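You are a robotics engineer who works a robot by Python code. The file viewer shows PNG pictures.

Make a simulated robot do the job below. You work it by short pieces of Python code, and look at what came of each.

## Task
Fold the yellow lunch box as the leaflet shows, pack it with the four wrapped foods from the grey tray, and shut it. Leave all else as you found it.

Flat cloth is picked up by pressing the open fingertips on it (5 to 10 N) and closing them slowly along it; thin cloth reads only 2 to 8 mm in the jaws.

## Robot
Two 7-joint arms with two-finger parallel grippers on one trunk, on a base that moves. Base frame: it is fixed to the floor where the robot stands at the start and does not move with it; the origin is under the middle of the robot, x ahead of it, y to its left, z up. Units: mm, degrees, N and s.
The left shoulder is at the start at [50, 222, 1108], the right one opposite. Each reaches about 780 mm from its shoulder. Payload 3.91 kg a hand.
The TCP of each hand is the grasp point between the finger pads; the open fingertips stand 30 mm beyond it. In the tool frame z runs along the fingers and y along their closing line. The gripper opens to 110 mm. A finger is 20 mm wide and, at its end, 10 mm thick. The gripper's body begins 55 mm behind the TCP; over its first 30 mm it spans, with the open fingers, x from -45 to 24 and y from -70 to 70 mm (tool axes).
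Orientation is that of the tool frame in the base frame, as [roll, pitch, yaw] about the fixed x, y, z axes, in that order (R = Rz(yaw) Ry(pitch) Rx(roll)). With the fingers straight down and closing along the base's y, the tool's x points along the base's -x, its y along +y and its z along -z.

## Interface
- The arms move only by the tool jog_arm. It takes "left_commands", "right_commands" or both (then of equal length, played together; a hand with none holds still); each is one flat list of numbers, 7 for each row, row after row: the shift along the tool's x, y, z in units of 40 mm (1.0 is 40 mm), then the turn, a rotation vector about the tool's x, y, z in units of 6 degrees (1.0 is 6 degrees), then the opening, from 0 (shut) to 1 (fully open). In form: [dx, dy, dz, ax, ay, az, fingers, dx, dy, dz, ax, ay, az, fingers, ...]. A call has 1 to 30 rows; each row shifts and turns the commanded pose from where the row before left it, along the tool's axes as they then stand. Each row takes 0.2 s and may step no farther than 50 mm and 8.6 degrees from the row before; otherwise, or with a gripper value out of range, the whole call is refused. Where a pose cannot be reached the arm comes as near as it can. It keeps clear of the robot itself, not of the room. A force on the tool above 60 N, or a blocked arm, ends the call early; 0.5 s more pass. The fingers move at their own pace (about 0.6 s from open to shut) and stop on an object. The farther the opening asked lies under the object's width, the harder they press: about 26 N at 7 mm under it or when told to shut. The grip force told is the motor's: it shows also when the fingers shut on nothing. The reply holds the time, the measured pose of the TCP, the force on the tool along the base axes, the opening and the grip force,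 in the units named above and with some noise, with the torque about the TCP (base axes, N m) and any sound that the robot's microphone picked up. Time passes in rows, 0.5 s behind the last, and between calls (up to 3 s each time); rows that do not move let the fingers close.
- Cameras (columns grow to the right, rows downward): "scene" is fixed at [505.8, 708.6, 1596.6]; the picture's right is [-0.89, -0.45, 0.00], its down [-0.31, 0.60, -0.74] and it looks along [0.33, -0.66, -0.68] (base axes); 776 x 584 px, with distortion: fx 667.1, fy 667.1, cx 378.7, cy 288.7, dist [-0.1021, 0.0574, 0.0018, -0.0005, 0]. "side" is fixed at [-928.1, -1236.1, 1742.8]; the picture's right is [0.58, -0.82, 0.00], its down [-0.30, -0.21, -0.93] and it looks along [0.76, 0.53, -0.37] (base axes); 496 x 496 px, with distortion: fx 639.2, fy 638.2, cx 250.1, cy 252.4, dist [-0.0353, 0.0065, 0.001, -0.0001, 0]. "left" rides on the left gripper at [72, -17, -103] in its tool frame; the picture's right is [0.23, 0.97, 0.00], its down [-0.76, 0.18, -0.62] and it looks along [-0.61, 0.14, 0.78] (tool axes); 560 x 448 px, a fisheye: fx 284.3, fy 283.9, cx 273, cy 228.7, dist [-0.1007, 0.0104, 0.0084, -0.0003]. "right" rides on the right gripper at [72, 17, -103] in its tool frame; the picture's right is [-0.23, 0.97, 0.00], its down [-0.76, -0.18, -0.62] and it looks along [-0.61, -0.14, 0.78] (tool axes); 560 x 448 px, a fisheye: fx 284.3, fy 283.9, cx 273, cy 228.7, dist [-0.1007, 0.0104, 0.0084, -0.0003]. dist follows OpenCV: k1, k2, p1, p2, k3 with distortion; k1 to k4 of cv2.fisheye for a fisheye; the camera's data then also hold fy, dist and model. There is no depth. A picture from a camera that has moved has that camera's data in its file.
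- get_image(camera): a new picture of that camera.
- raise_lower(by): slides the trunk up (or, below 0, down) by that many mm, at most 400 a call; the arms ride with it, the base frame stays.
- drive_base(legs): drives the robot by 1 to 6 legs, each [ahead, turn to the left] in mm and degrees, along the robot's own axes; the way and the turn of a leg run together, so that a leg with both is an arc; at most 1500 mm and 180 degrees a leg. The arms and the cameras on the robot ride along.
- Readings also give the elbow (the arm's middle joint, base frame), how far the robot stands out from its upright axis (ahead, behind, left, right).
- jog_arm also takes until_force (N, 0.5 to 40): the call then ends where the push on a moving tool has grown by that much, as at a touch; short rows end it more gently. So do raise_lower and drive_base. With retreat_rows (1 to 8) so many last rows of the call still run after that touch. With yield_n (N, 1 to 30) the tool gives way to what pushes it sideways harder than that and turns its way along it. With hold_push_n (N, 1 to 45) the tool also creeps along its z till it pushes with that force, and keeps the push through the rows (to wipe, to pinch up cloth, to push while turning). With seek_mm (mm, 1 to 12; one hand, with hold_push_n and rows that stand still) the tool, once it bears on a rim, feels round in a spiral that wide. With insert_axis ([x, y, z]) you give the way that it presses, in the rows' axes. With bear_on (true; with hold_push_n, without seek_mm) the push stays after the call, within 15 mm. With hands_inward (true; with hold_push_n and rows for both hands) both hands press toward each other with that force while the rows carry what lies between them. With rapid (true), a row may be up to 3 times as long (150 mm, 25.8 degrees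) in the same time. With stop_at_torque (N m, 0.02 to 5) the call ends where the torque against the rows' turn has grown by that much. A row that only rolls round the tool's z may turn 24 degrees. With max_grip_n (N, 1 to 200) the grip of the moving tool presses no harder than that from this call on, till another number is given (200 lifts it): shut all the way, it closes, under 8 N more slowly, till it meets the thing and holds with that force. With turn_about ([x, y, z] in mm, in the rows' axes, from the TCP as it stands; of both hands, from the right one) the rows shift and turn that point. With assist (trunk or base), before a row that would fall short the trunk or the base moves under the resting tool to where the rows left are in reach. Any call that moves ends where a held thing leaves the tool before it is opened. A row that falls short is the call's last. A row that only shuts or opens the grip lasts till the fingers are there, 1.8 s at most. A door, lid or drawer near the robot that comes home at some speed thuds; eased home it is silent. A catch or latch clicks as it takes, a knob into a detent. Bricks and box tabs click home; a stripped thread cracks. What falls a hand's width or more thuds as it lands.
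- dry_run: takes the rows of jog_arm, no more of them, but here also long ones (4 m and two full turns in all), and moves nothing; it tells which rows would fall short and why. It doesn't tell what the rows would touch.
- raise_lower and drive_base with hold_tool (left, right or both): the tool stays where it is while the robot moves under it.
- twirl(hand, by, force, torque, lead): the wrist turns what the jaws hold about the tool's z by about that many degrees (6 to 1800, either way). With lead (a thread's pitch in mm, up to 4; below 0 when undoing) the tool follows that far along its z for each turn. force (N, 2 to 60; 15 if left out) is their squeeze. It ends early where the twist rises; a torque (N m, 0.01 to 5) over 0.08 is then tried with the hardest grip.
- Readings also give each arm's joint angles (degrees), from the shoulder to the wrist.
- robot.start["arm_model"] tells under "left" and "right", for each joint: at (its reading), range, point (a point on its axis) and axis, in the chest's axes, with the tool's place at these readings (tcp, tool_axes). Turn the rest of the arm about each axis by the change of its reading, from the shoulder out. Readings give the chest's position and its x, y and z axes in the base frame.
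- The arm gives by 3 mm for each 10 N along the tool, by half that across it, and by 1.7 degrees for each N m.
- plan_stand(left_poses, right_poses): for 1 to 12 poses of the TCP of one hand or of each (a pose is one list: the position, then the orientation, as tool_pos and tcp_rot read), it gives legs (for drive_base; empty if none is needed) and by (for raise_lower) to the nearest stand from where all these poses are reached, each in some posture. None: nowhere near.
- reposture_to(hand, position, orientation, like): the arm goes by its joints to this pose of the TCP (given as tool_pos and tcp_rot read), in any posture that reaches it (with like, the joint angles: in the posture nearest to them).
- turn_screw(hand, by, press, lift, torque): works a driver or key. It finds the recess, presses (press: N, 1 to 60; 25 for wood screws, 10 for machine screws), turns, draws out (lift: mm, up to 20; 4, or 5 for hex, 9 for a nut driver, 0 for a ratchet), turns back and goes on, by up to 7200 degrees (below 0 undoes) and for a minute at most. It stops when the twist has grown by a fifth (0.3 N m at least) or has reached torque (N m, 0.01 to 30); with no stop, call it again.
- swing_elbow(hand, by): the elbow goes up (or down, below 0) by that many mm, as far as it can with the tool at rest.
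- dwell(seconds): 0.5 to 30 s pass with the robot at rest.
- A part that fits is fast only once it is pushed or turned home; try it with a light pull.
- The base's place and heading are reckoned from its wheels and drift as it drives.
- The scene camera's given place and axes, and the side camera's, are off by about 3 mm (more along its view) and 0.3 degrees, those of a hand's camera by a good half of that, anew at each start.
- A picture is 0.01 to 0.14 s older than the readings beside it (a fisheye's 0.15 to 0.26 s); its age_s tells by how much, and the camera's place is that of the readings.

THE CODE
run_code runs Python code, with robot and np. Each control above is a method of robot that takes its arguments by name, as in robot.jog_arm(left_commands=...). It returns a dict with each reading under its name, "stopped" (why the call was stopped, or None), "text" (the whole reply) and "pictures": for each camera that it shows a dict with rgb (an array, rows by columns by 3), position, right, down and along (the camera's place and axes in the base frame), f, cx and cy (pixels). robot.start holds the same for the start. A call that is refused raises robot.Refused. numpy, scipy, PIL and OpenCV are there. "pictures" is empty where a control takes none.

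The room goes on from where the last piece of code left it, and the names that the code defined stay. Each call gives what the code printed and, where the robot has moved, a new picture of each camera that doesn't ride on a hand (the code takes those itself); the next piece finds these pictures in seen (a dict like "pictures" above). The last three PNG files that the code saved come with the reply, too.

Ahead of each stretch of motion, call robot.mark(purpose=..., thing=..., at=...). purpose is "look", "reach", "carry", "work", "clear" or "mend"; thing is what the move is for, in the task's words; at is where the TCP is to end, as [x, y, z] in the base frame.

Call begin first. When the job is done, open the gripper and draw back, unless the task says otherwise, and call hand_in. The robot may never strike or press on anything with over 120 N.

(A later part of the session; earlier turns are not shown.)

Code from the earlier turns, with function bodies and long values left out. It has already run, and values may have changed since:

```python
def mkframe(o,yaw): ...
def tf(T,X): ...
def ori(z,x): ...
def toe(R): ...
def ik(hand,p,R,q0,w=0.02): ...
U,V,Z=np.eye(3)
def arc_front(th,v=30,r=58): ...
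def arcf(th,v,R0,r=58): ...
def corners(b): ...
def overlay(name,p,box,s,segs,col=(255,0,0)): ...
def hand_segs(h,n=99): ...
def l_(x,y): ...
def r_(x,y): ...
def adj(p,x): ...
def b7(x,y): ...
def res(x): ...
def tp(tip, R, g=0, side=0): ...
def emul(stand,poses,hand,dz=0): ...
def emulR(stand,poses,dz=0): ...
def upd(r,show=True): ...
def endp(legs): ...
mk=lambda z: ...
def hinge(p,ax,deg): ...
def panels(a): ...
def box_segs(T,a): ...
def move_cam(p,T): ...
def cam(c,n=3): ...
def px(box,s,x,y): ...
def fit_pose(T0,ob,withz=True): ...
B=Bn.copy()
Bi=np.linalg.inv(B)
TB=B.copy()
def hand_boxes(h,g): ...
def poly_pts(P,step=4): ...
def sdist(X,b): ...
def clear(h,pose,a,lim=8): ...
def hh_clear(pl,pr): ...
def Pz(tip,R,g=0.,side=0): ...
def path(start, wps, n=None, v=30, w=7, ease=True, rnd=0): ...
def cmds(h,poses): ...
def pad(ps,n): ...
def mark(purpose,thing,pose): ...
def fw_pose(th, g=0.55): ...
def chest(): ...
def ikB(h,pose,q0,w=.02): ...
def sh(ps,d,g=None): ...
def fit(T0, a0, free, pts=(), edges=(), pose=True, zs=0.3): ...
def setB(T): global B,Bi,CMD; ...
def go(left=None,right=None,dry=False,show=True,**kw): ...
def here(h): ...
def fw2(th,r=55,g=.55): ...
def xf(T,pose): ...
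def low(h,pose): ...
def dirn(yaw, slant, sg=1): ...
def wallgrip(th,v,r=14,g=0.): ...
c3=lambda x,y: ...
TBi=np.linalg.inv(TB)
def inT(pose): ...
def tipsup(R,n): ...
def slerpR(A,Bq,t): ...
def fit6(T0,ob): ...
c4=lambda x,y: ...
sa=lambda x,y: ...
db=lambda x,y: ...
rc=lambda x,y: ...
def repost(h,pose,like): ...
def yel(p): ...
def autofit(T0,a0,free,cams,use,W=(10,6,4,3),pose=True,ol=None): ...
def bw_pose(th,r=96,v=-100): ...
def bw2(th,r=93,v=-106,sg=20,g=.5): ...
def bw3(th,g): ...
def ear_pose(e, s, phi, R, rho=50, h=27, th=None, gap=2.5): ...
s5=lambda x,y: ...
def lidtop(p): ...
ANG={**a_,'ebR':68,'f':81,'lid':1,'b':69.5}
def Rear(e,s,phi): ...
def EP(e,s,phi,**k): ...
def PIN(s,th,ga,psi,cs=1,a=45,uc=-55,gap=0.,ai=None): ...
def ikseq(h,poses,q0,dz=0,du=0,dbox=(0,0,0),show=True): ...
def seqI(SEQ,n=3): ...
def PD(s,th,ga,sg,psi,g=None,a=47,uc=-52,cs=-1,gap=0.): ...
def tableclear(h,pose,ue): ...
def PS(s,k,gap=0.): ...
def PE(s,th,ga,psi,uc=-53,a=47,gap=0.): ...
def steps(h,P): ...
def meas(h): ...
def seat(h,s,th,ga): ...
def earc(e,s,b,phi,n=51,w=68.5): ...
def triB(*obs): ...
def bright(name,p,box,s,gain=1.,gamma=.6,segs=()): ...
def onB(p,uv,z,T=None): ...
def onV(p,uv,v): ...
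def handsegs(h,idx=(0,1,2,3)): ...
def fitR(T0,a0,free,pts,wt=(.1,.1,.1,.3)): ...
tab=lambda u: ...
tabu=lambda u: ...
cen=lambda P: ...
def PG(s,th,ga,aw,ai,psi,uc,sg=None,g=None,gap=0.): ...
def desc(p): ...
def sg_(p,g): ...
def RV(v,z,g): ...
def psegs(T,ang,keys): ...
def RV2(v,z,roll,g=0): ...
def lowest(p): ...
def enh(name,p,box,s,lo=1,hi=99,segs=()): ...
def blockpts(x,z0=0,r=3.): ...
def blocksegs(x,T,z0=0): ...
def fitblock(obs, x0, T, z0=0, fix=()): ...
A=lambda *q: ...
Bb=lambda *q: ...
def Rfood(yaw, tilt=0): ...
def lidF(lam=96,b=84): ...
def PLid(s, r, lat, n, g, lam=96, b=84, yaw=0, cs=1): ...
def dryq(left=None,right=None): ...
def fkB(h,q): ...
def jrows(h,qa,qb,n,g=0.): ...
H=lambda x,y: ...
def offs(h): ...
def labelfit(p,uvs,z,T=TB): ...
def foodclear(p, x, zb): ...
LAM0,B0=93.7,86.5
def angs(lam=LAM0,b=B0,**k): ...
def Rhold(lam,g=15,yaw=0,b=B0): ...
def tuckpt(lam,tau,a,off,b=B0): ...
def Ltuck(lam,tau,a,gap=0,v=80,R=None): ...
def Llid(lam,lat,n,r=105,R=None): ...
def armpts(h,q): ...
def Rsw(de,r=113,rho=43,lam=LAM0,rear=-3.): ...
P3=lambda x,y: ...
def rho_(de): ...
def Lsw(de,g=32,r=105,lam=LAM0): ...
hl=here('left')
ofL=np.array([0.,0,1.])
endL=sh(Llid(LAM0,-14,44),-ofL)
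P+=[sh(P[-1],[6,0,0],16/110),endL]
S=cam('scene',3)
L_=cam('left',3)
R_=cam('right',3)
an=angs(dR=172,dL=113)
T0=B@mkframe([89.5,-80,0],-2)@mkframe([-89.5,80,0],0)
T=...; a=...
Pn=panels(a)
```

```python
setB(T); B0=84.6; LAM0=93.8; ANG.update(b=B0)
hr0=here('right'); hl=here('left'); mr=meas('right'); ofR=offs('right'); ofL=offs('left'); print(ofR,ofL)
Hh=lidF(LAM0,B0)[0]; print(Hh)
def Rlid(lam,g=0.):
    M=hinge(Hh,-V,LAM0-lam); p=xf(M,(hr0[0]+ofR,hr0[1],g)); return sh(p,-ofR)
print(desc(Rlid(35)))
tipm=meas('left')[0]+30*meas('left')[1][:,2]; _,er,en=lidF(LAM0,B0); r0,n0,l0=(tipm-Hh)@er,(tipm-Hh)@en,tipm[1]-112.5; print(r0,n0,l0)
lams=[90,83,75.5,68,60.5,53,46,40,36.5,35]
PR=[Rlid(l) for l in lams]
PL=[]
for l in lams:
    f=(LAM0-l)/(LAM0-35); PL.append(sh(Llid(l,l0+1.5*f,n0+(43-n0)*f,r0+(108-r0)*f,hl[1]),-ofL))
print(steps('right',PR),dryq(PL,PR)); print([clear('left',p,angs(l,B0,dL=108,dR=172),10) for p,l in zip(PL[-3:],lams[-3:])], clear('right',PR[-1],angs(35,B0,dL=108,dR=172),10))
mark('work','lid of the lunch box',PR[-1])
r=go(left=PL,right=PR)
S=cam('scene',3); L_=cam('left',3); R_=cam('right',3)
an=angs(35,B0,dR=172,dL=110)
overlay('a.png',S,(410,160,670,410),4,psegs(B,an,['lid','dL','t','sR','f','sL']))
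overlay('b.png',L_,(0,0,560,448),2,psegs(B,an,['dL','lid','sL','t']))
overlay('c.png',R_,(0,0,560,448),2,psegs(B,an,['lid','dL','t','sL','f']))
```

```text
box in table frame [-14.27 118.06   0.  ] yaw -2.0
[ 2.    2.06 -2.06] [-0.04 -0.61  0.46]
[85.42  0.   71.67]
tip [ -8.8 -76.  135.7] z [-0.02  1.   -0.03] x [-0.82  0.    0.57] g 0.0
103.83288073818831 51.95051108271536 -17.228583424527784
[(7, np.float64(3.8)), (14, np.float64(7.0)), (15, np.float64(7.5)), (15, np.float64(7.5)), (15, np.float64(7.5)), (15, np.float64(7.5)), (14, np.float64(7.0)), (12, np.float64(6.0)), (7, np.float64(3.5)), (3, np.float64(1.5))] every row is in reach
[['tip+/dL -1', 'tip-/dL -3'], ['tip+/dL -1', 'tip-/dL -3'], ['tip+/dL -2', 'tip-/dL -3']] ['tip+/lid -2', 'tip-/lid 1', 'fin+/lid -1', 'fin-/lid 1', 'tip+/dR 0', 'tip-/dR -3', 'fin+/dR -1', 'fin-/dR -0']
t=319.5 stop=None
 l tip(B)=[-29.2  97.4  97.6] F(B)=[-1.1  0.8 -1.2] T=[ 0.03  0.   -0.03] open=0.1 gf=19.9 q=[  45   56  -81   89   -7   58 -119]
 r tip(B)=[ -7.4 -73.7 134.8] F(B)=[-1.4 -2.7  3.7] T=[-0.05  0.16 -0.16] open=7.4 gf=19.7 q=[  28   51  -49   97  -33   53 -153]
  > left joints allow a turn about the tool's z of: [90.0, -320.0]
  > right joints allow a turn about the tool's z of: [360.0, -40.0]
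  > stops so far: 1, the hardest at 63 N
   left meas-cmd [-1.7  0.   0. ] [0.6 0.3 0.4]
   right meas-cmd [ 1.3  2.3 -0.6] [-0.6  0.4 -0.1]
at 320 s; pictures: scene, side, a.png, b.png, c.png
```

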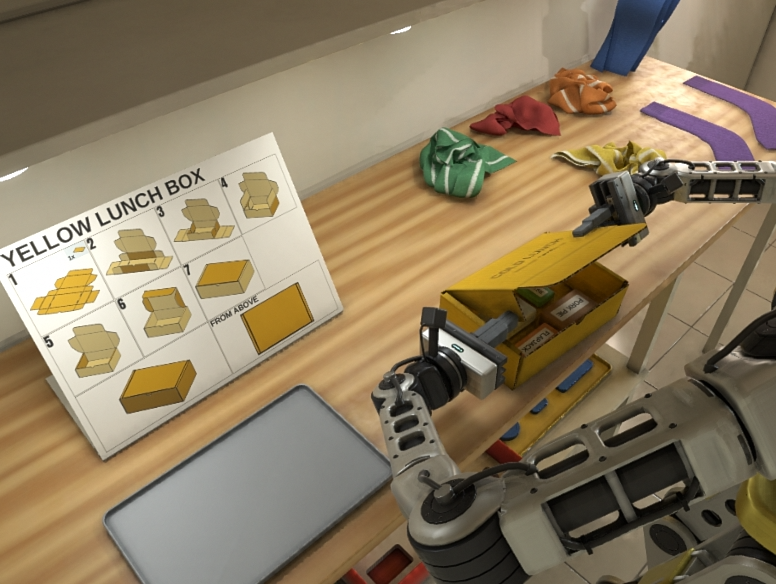

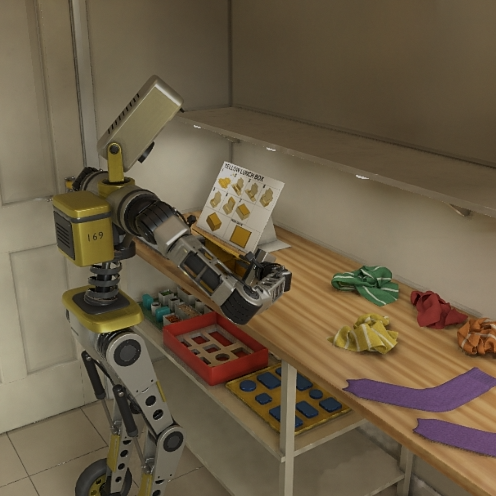

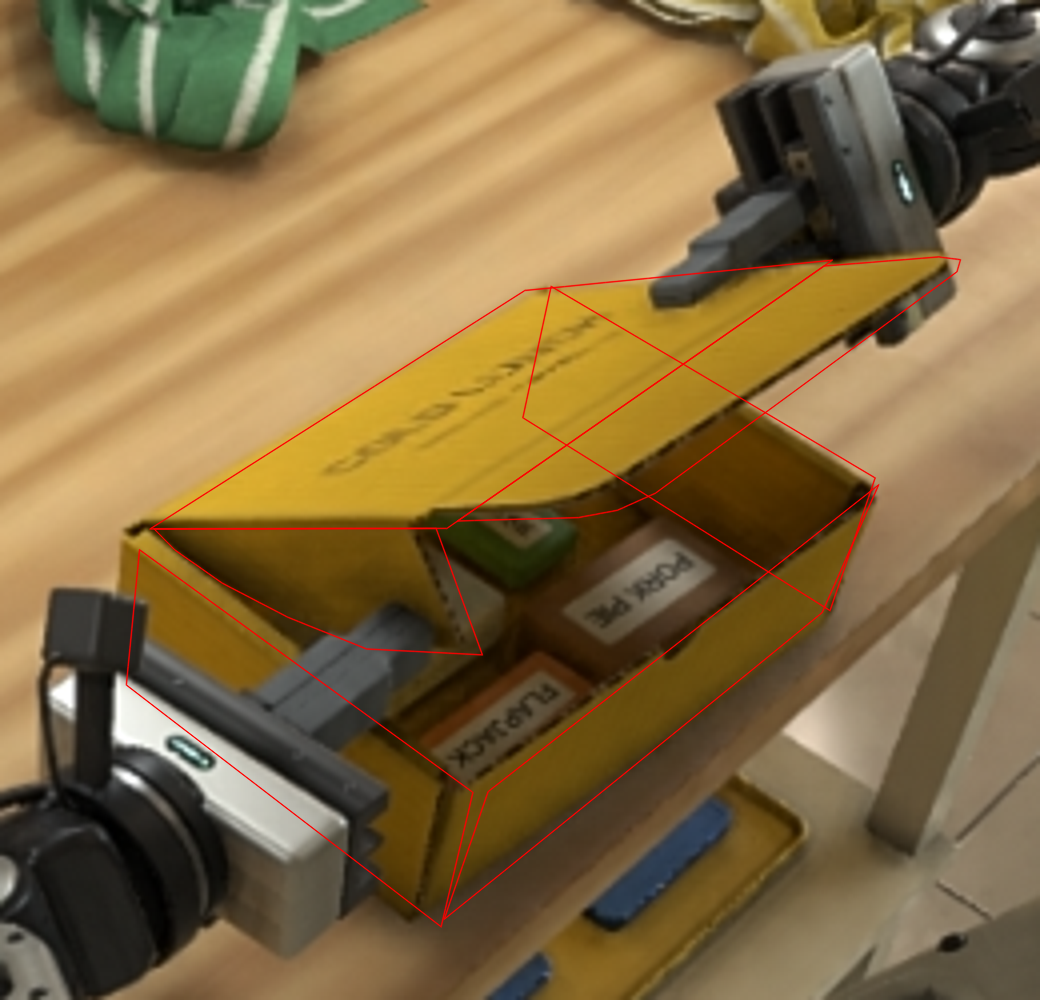

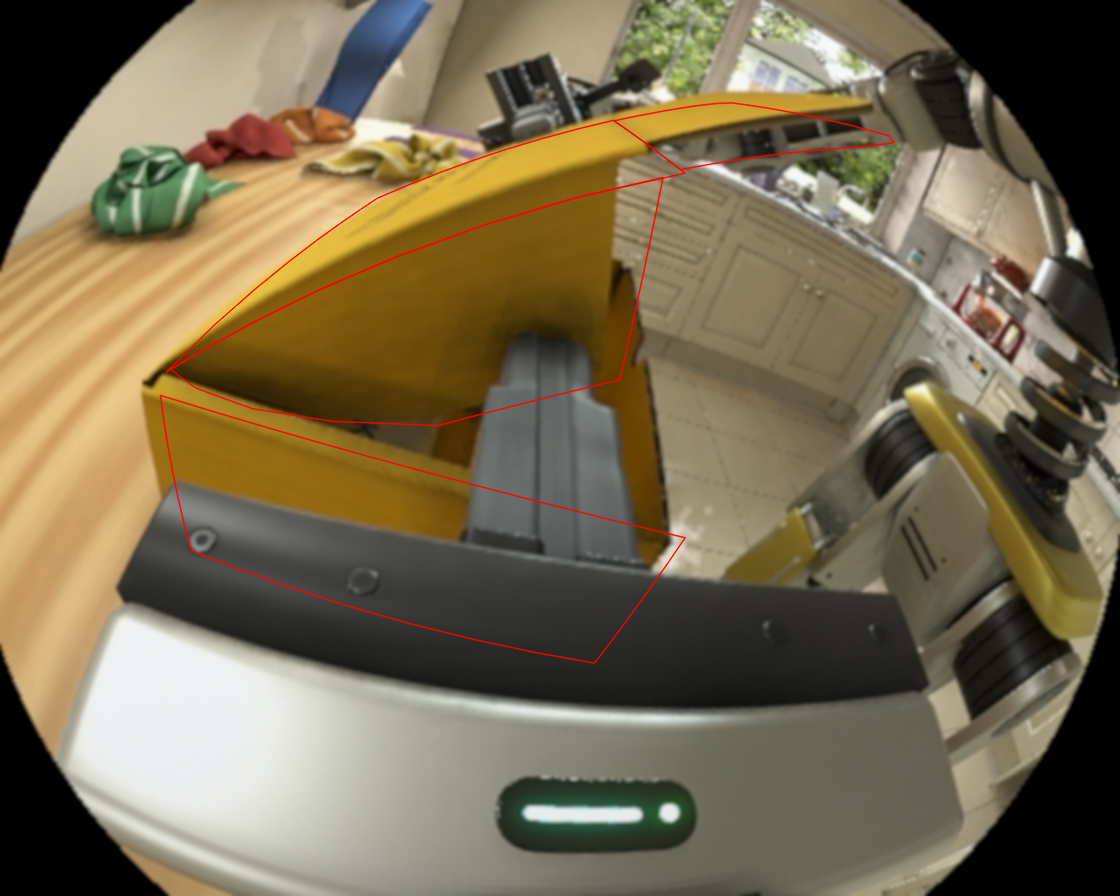

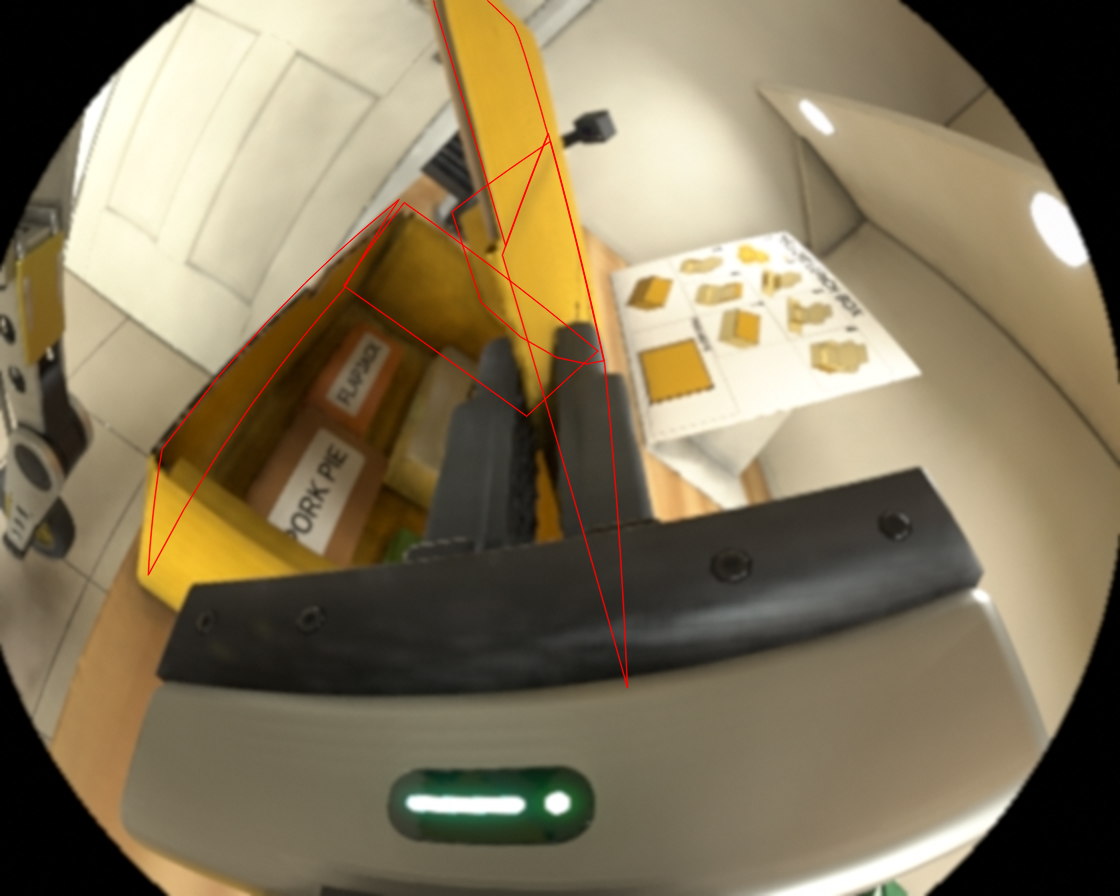

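```python
P4=lambda x,y:px((410,160),4,x,y)
T0=B@mkframe([-8,-80,0],-2)@mkframe([8,80,0],0)
T,a=fit(T0,an,['b','lid','dL','t'],pts=[(S,'sL',3,P4(443,776)),(S,'sL',2,P4(122,538)),(S,'sL',0,P4(412,916)),(S,'sR',3,P4(872,482)),(S,'sR',0,P4(830,610)),(S,'lid',2,P4(428,516)),(R_,'lid',3,H(498,250)),(L_,'lid',2,H(647,150)),(L_,'sL',2,H(145,388)),(L_,'sL',3,H(668,540)),(L_,'dL',4,H(437,425)),(L_,'sR',3,H(625,262)),(R_,'sL',3,H(405,208)),(R_,'sR',3,H(152,455))],edges=[(L_,'t',1,0,[H(700,133),H(800,115)]),(R_,'t',7,0,[H(437,10),H(465,130)])][:1])
print('table',tf(TBi,T[:3,3]),toe(TB[:3,:3].T@T[:3,:3]),'lam',180-a['b']-a['lid'])
overlay('a.png',S,(410,160,670,410),4,psegs(T,a,['lid','dL','t','sR','f','sL']))
overlay('b.png',L_,(0,0,560,448),2,psegs(T,a,['dL','lid','sL','t','f']))
overlay('c.png',R_,(0,0,560,448),2,psegs(T,a,['lid','sR','t','sL','f']))
```

```text
dpose [-0.26  0.84  0.02 -0.07] {'b': 88.7, 'lid': 54.3, 'dL': 107.5, 't': -75.4} rms 10.69
table [-11.7  118.49  -0.07] [ 0.    0.   -3.94] lam 37.05739169124171
at 320 s; pictures: a.png, b.png, c.png
```

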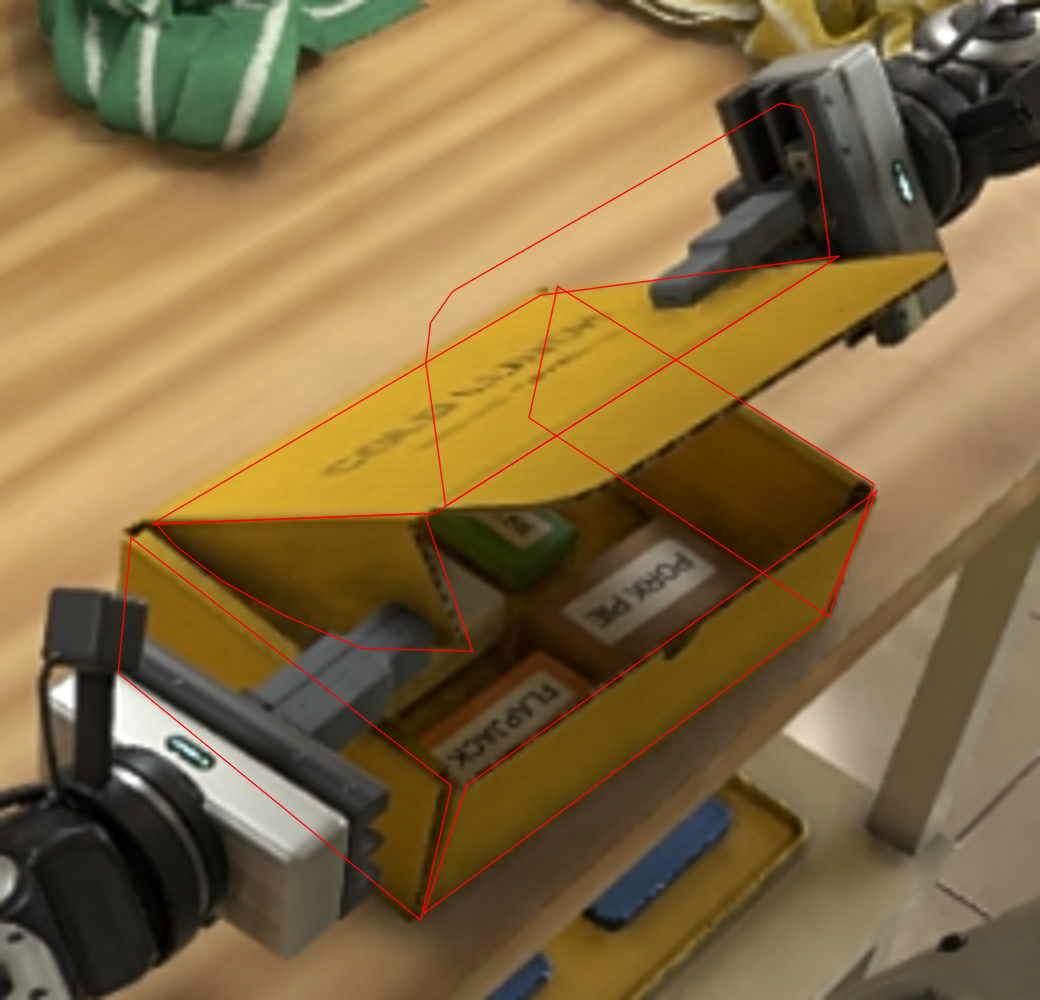

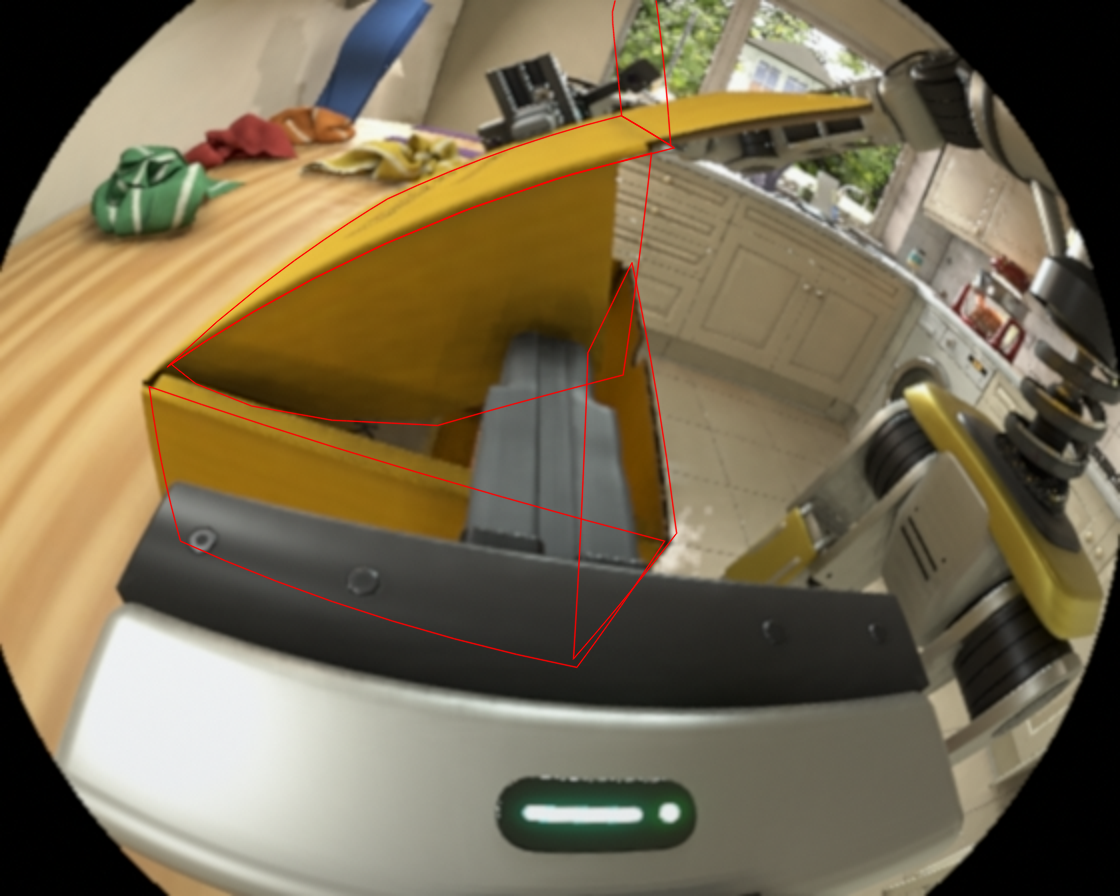

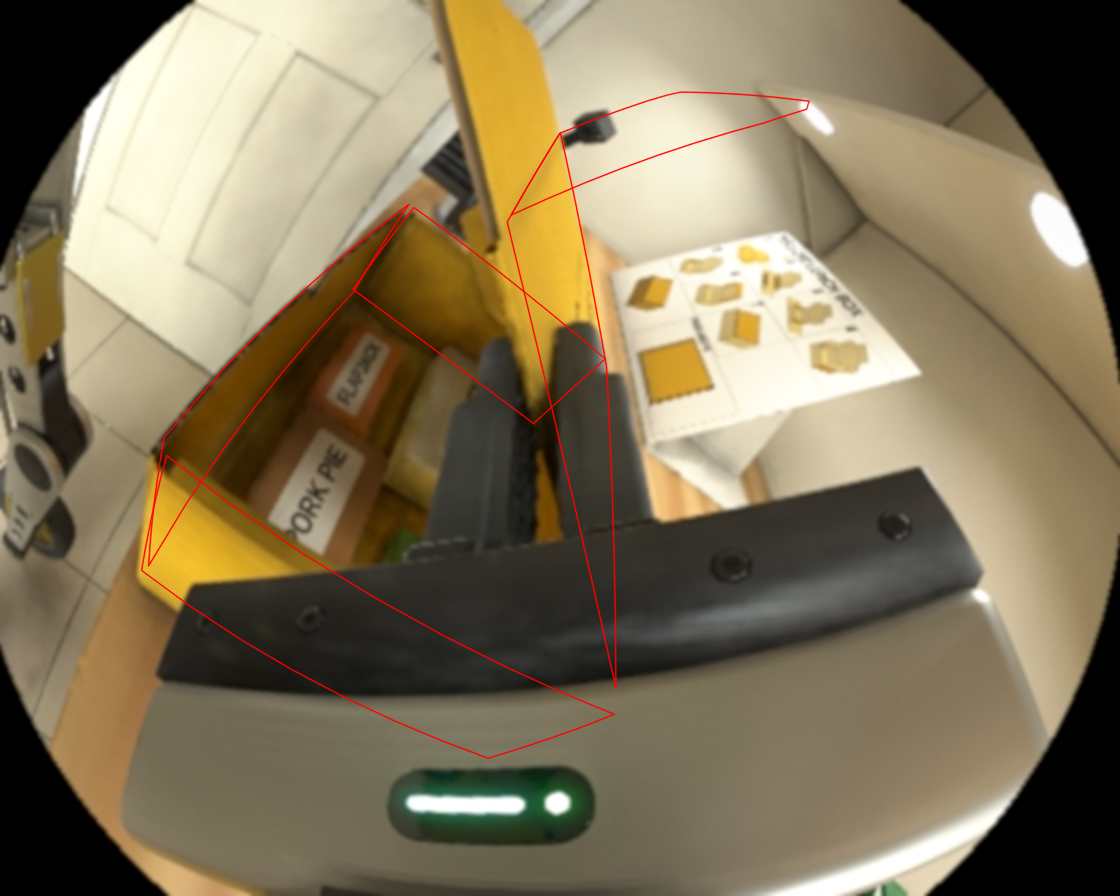

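```python
T,a=fit(T0,an,['b','lid','dL'],pts=[(S,'sL',3,P4(443,776)),(S,'sL',2,P4(122,538)),(S,'sL',0,P4(412,916)),(S,'sR',3,P4(872,482)),(S,'sR',0,P4(830,610)),(S,'lid',2,P4(428,516)),(R_,'lid',3,H(498,250)),(L_,'lid',2,H(647,150)),(L_,'sL',2,H(145,388)),(L_,'sL',3,H(668,540)),(L_,'dL',4,H(437,425)),(L_,'sR',3,H(625,262)),(R_,'sL',3,H(405,208)),(R_,'sR',3,H(152,455))])
print('table',tf(TBi,T[:3,3]),toe(TB[:3,:3].T@T[:3,:3]),'lam',180-a['b']-a['lid'])
overlay('a.png',S,(410,160,670,410),4,psegs(T,a,['lid','dL','t','sR','f','sL']))
overlay('b.png',L_,(0,0,560,448),2,psegs(T,a,['dL','lid','sL','t','f']))
overlay('c.png',R_,(0,0,560,448),2,psegs(T,a,['lid','sR','t','sL','f']))
```

```text
dpose [-0.69 -0.45 -0.36 -1.07] {'b': 84.1, 'lid': 60.2, 'dL': 108.0} rms 2.51
table [-12.21 117.23  -1.07] [ 0.    0.   -4.33] lam 35.67937054529214
at 320 s; pictures: a.png, b.png, c.png
```

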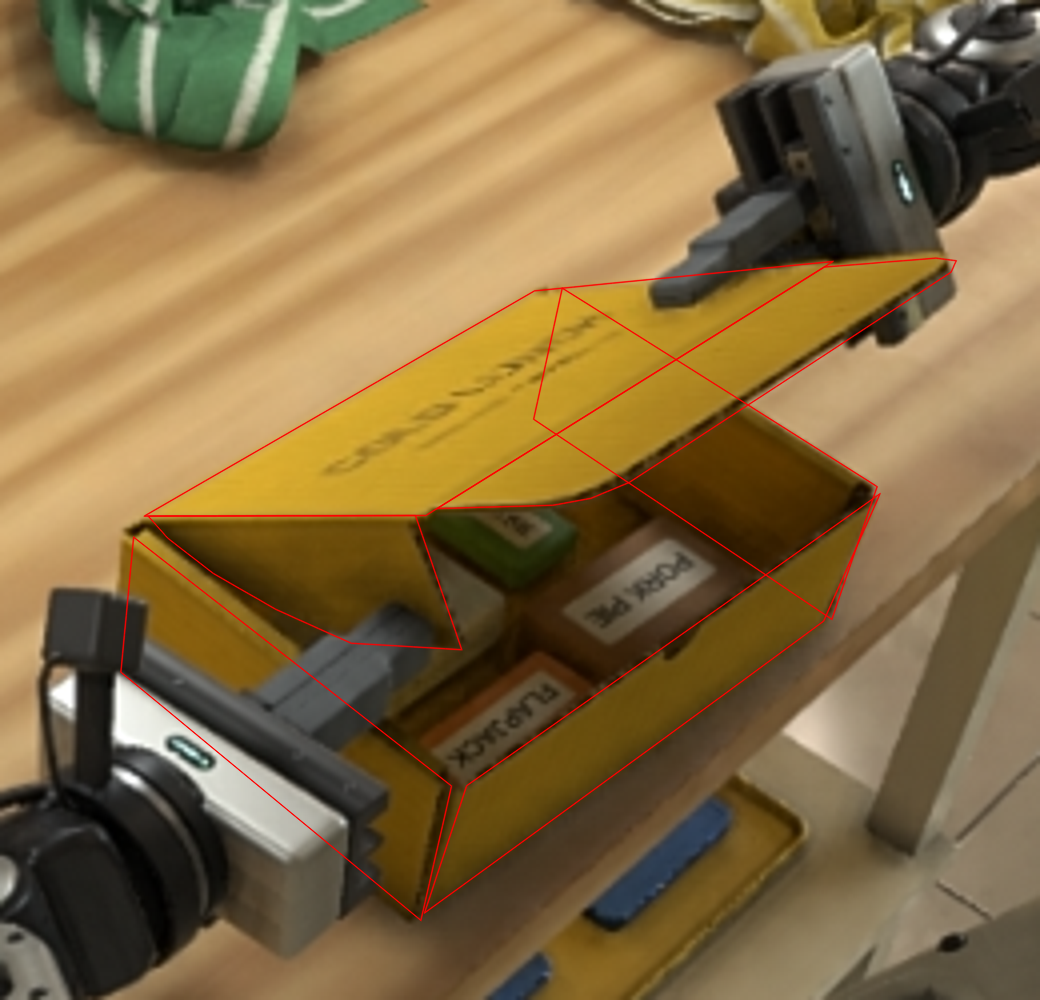

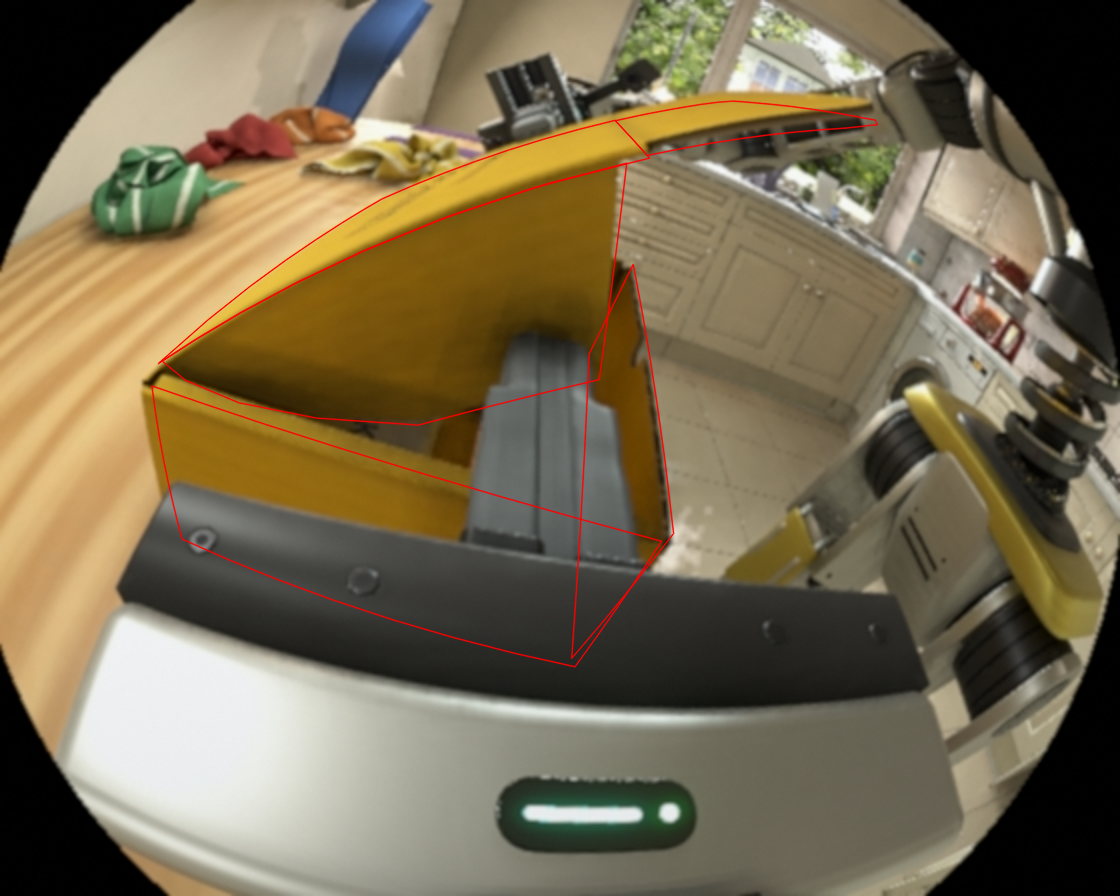

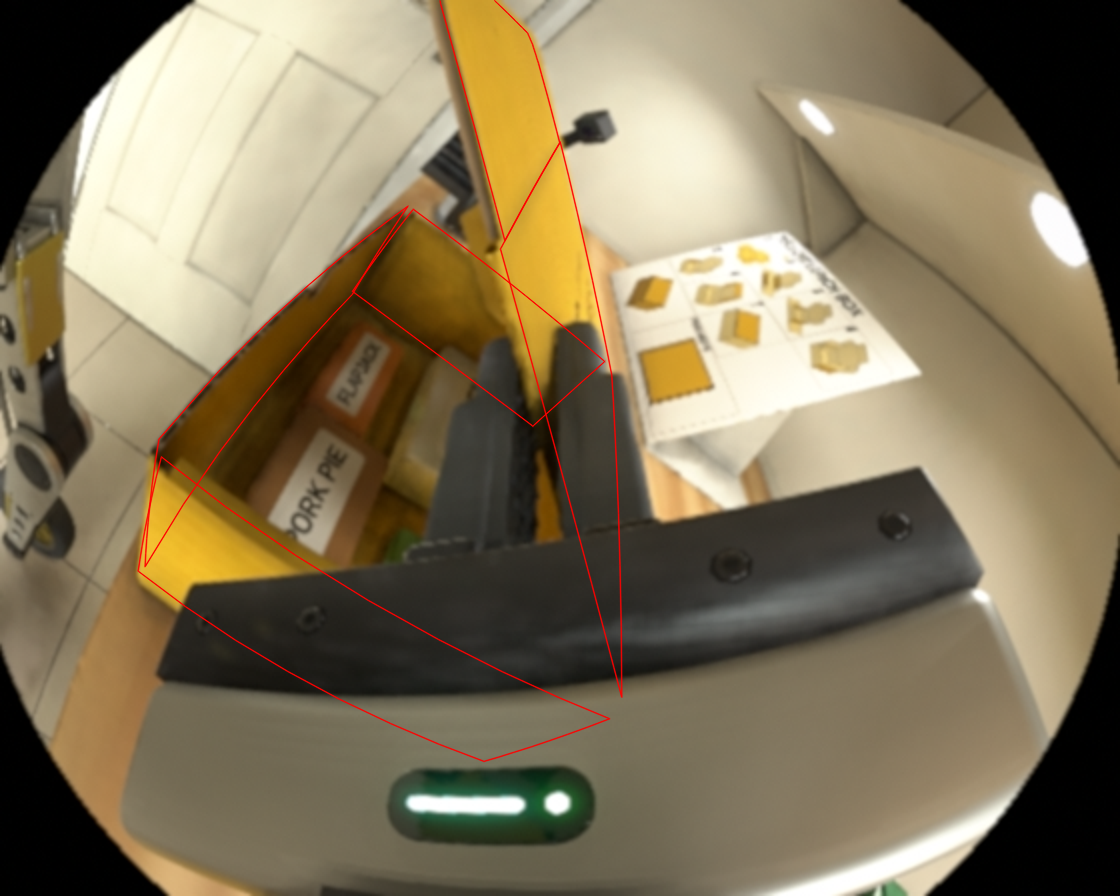

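```python
setB(T); B0=84.5; ANG.update(b=B0); LAM1=35.7
RT=ori([.30,-.40,-.866],[0,-1,.45])
def tipsupp(R,m):
    # how far the closed tip reaches toward -m, from the tip's centre (edges rounded, r=3)
    return 7*(abs(m@R[:,0])+abs(m@R[:,1]))+3*(m@R[:,2])+3
def Ltuck(lam,tau,a,gap=0,v=-20,R=None):
    R=RT if R is None else R
    c,m=tuckpt(lam,tau,a,1.5+gap,B0)
    s=np.array([-7*np.sign(m@R[:,0]),-7*np.sign(m@R[:,1]),-3.]); sp=R@s-3*m   # contact point from the tip's centre
    soft=R@np.array([-7*np.tanh(3*(m@R[:,0])),-7*np.tanh(3*(m@R[:,1])),-3.])-3*m
    p=c-soft; p=p+m*((c-(p+sp))@m); p[1]=v
    return Pz(p,R,0)
hl=here('left'); ofL=np.array([-1.,0,.5])
ab=Ltuck(LAM1,0,52,10)
P=path(hl,[sh(hl,[0,40,2]),Pz([-48,140,185],slerpR(hl[1],RT,.55),0),Pz([-72,60,222],slerpR(hl[1],RT,.9),0),sh(ab,-ofL)],v=42,w=8,rnd=.4)
an=angs(LAM1,B0,dR=172,dL=88)
print(len(P),[clear('left',p,an,9) for p in P],dryq(P),min(hh_clear(p,meas('right')) for p in P))
taus=[0,12,25,38,51,64,77,90,100,107]
TW=[Ltuck(LAM1,t,np.interp(t,[0,107],[52,44])) for t in taus]
for t,p in zip(taus,TW): print(t,np.round(p[0]+30*p[1][:,2]),clear('left',p,dict(an,t=t),6),hh_clear(p,meas('right'))[0])
print(dryq(P+TW))
for l,a_ in ((30,41),(25,36),(21,32),(18,29)):
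    p=Ltuck(l,106,a_); print(l,np.round(p[0]+30*p[1][:,2]),clear('left',p,angs(l,B0,t=106,dL=88,dR=172),8),'tuck tip',np.round(tuckpt(l,106,69,0,B0)[0]))
```

```text
box in table frame [-12.21 117.23   0.  ] yaw -4.3
13 [['tip+/dL 2', 'tip-/dL 3'], [], [], [], [], [], [], [], [], [], [], [], []] every row is in reach (91, 'tip-', 'tip+')
0 [-73. -20. 198.] ['tip+/t 0'] 90
12 [-78. -20. 189.] ['tip+/t 0', 'tip-/t 5'] 88
25 [-82. -20. 179.] ['tip+/t 0', 'tip-/t 3'] 86
38 [-85. -20. 167.] ['tip+/t 1', 'tip-/t 1'] 83
51 [-87. -20. 154.] ['tip+/t 0', 'tip-/t -0'] 79
64 [-88. -20. 144.] ['tip+/t 1', 'tip-/t -0'] 76
77 [-84. -20. 134.] ['tip+/t 3', 'tip-/t 0'] 71
90 [-77. -20. 126.] ['tip+/t 5', 'tip-/t 0'] 65
100 [-70. -20. 122.] ['tip-/t 0'] 60
107 [-65. -20. 119.] ['tip-/t 0'] 57
every row is in reach
30 [-70. -20. 107.] ['tip-/t 1'] tuck tip [-66.   0.  82.]
25 [-72. -20.  99.] ['tip-/t 1', 'fin-/t 6'] tuck tip [-66.   0.  69.]
21 [-73. -20.  92.] ['tip-/t 1', 'fin-/t 5'] tuck tip [-66.   0.  59.]
18 [-74. -20.  87.] ['tip+/f 6', 'fin-/lid 6', 'tip-/t 1', 'fin-/t 4'] tuck tip [-65.   0.  51.]
at 320 s; pictures: scene, side
```

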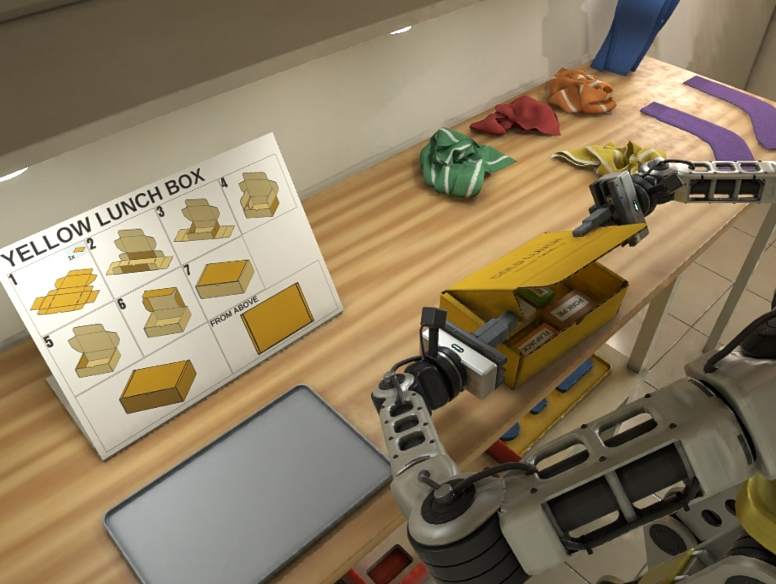

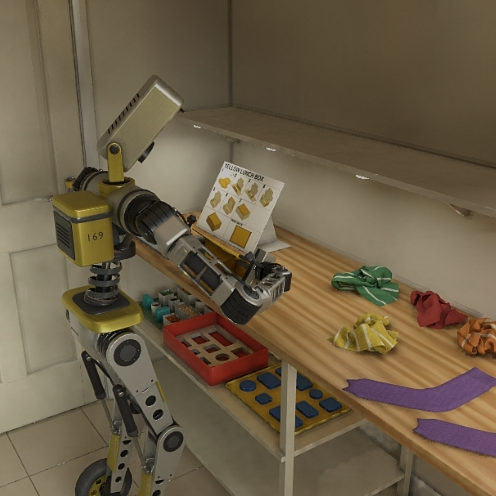

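```python
mark('reach','tuck flap of the lid',ab)
r=go(left=P)
ofL=offs('left'); print(ofL)
assert r['stopped'] is None
TW2=[sh(p,-ofL) for p in TW]
mark('work','tuck flap of the lid',TW2[-1])
r=go(left=TW2)
S=cam('scene',3); L_=cam('left',3); R_=cam('right',3)
an=angs(LAM1,B0,dR=172,dL=88,t=107)
overlay('a.png',S,(410,160,670,410),4,psegs(B,an,['lid','dL','t','sR','f','sL']))
overlay('b.png',L_,(0,0,560,448),2,psegs(B,an,['lid','t','f']))
overlay('c.png',R_,(0,0,560,448),2,psegs(B,an,['lid','sR','t','sL','f']))
```

```text
t=322.7 stop=None
 l tip(B)=[-65.2 -20.8 205.1] F(B)=[-0.3  0.3  0.6] T=[-0.02 -0.02  0.03] open=0.1 gf=20.4 q=[ 101   32  -94  130 -102   63   11]
 r tip(B)=[ -5.3 -72.6 135. ] F(B)=[-1.5  0.5  3.1] T=[0.05 0.02 0.07] open=7.0 gf=19.5 q=[  28   50  -49   96  -32   54 -153]
  > left joints allow a turn about the tool's z of: [180.0, -180.0]
  > stops so far: 1, the hardest at 63 N
   left meas-cmd [ 0.4 -1.1 -0.9] [0.4 0.  0.4]
[ 0.44 -1.05 -0.92]
t=325.2 stop=None
 l tip(B)=[-66.7 -19.3 124.3] F(B)=[-2.6 -0.6  6.5] T=[-0.06 -0.03 -0.01] open=0.1 gf=20.3 q=[  91   32 -103  130 -120   58   15]
 r tip(B)=[ -5.  -72.4 133. ] F(B)=[1.2 1.2 0.4] T=[-0.14 -0.2   0.  ] open=7.4 gf=20.4 q=[  28   50  -50   96  -33   53 -154]
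  > left joints allow a turn about the tool's z of: [260.0, -210.0]
  > stops so far: 1, the hardest at 63 N
   left meas-cmd [-0.9 -0.4  4.3] [ 0.1 -0.2  0.1]
at 325 s; pictures: scene, side, a.png, b.png, c.png
```

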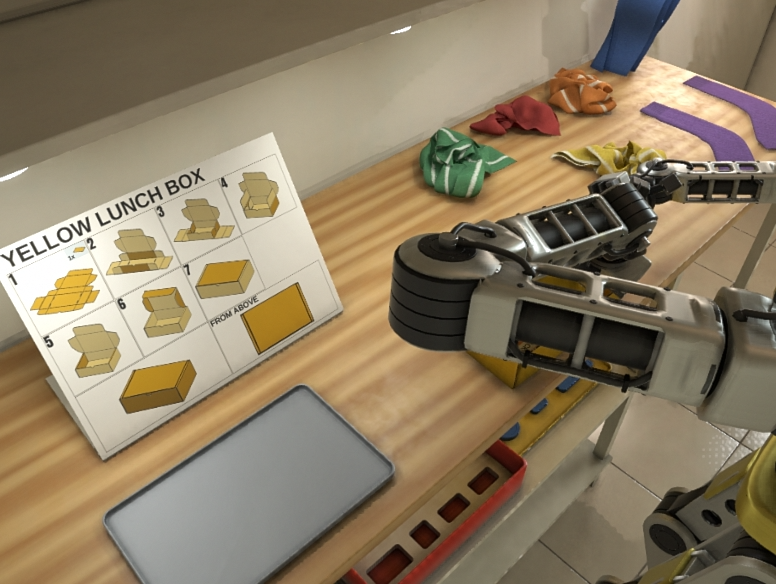

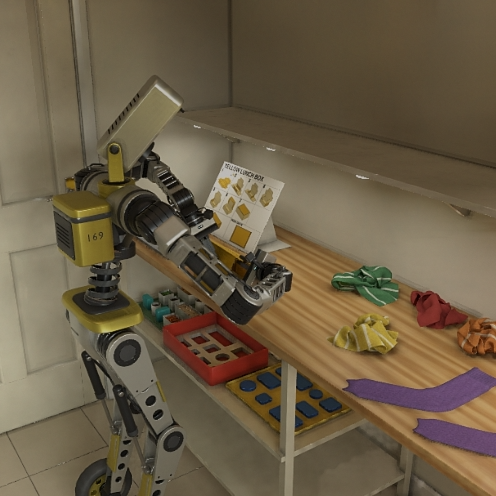

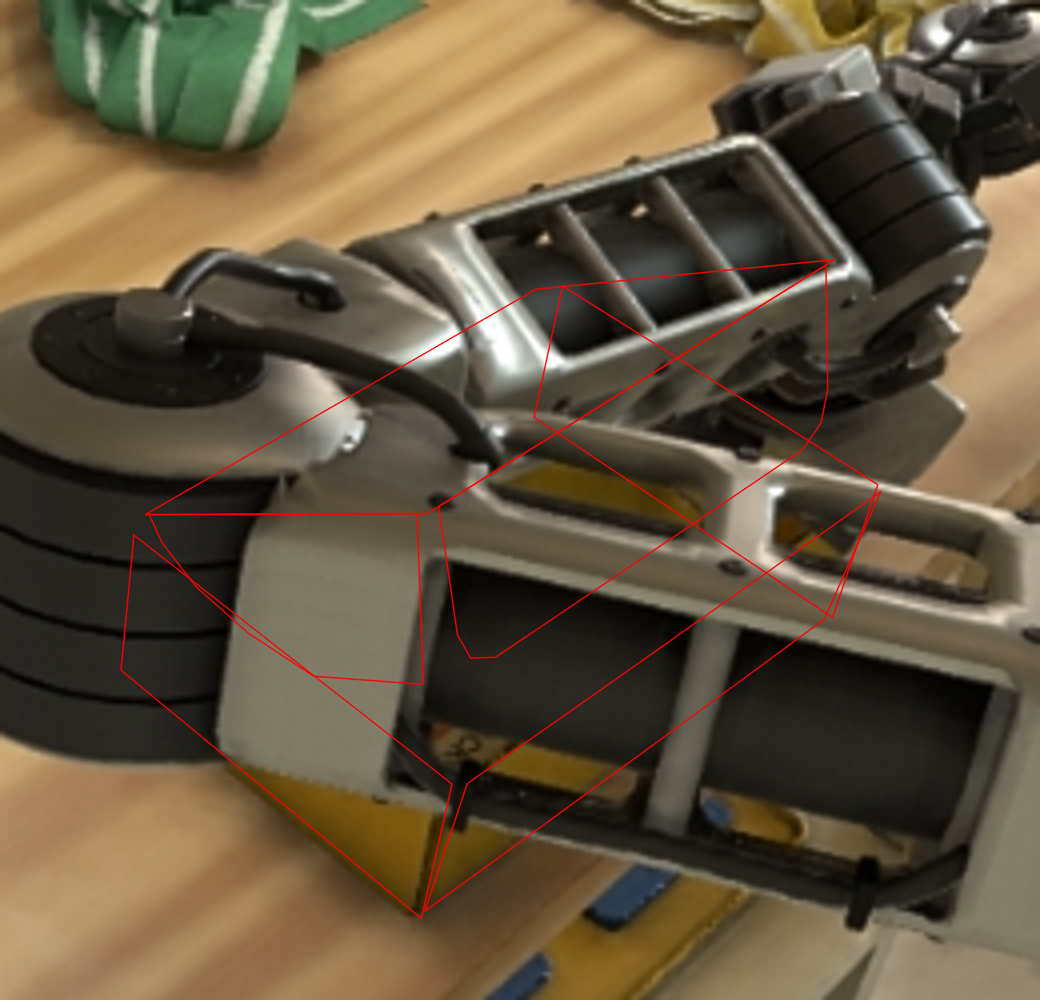

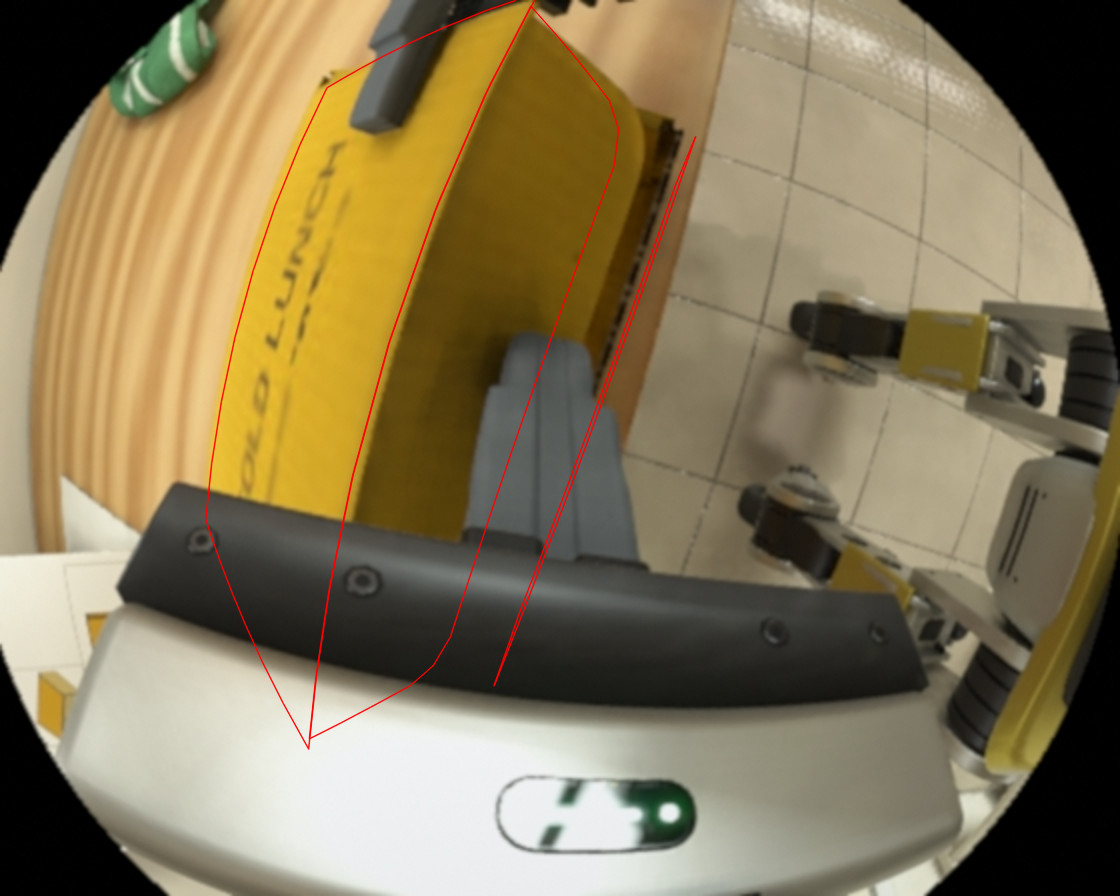

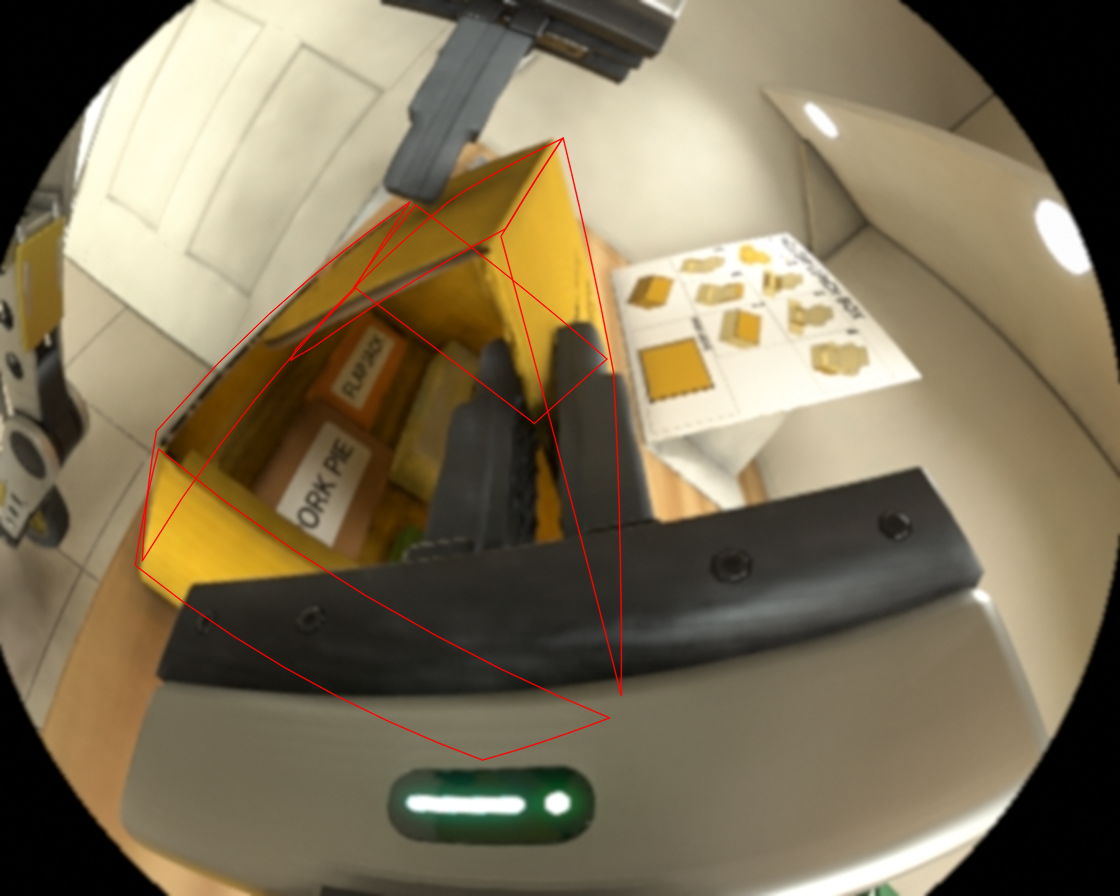

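```python
T,a=fit(B,dict(an,t=100),['b','lid','t','f'],pts=[(R_,'lid',3,H(497,243)),(R_,'lid',2,H(555,141)),(R_,'sR',3,H(158,448)),(L_,'sR',3,H(672,120)),(L_,'f',3,H(681,131)),(L_,'lid',3,H(531,5)),(L_,'lid',0,H(327,87)),(S,'sL',0,P4(418,916)),(R_,'f',3,H(163,440))],
 edges=[(L_,'f',2,3,[H(655,215),H(603,380)]),(L_,'t',4,5,[H(629,210),H(590,330)]),(L_,'lid',2,3,[H(440,205),H(356,515)]),(R_,'t',4,5,[H(300,292),H(380,220)]),(R_,'f',2,3,[H(200,392),H(250,340)])])
print('table',tf(TBi,T[:3,3]),toe(TB[:3,:3].T@T[:3,:3]),'lam',180-a['b']-a['lid'])
Pn=panels(a); print('tuck edge',np.round(Pn['t'][4],1),'crease',np.round(Pn['t'][0],1),'front top',np.round(Pn['f'][2],1))
overlay('b.png',L_,(0,0,560,448),2,psegs(T,a,['lid','t','f']))
overlay('c.png',R_,(0,0,560,448),2,psegs(T,a,['lid','sR','t','sL','f']))
```

```text
dpose [0.11 0.44 0.79 0.77] {'b': 84.2, 'lid': 61.2, 't': 96.4, 'f': 87.5} rms 2.03
table [-12.07 117.66   0.77] [ 0.    0.   -3.55] lam 34.67712911418844
tuck edge [-74.6  88.  100.3] crease [ -41.9 -107.   161.1] front top [-81.7 120.   73.4]
at 325 s; pictures: b.png, c.png
```

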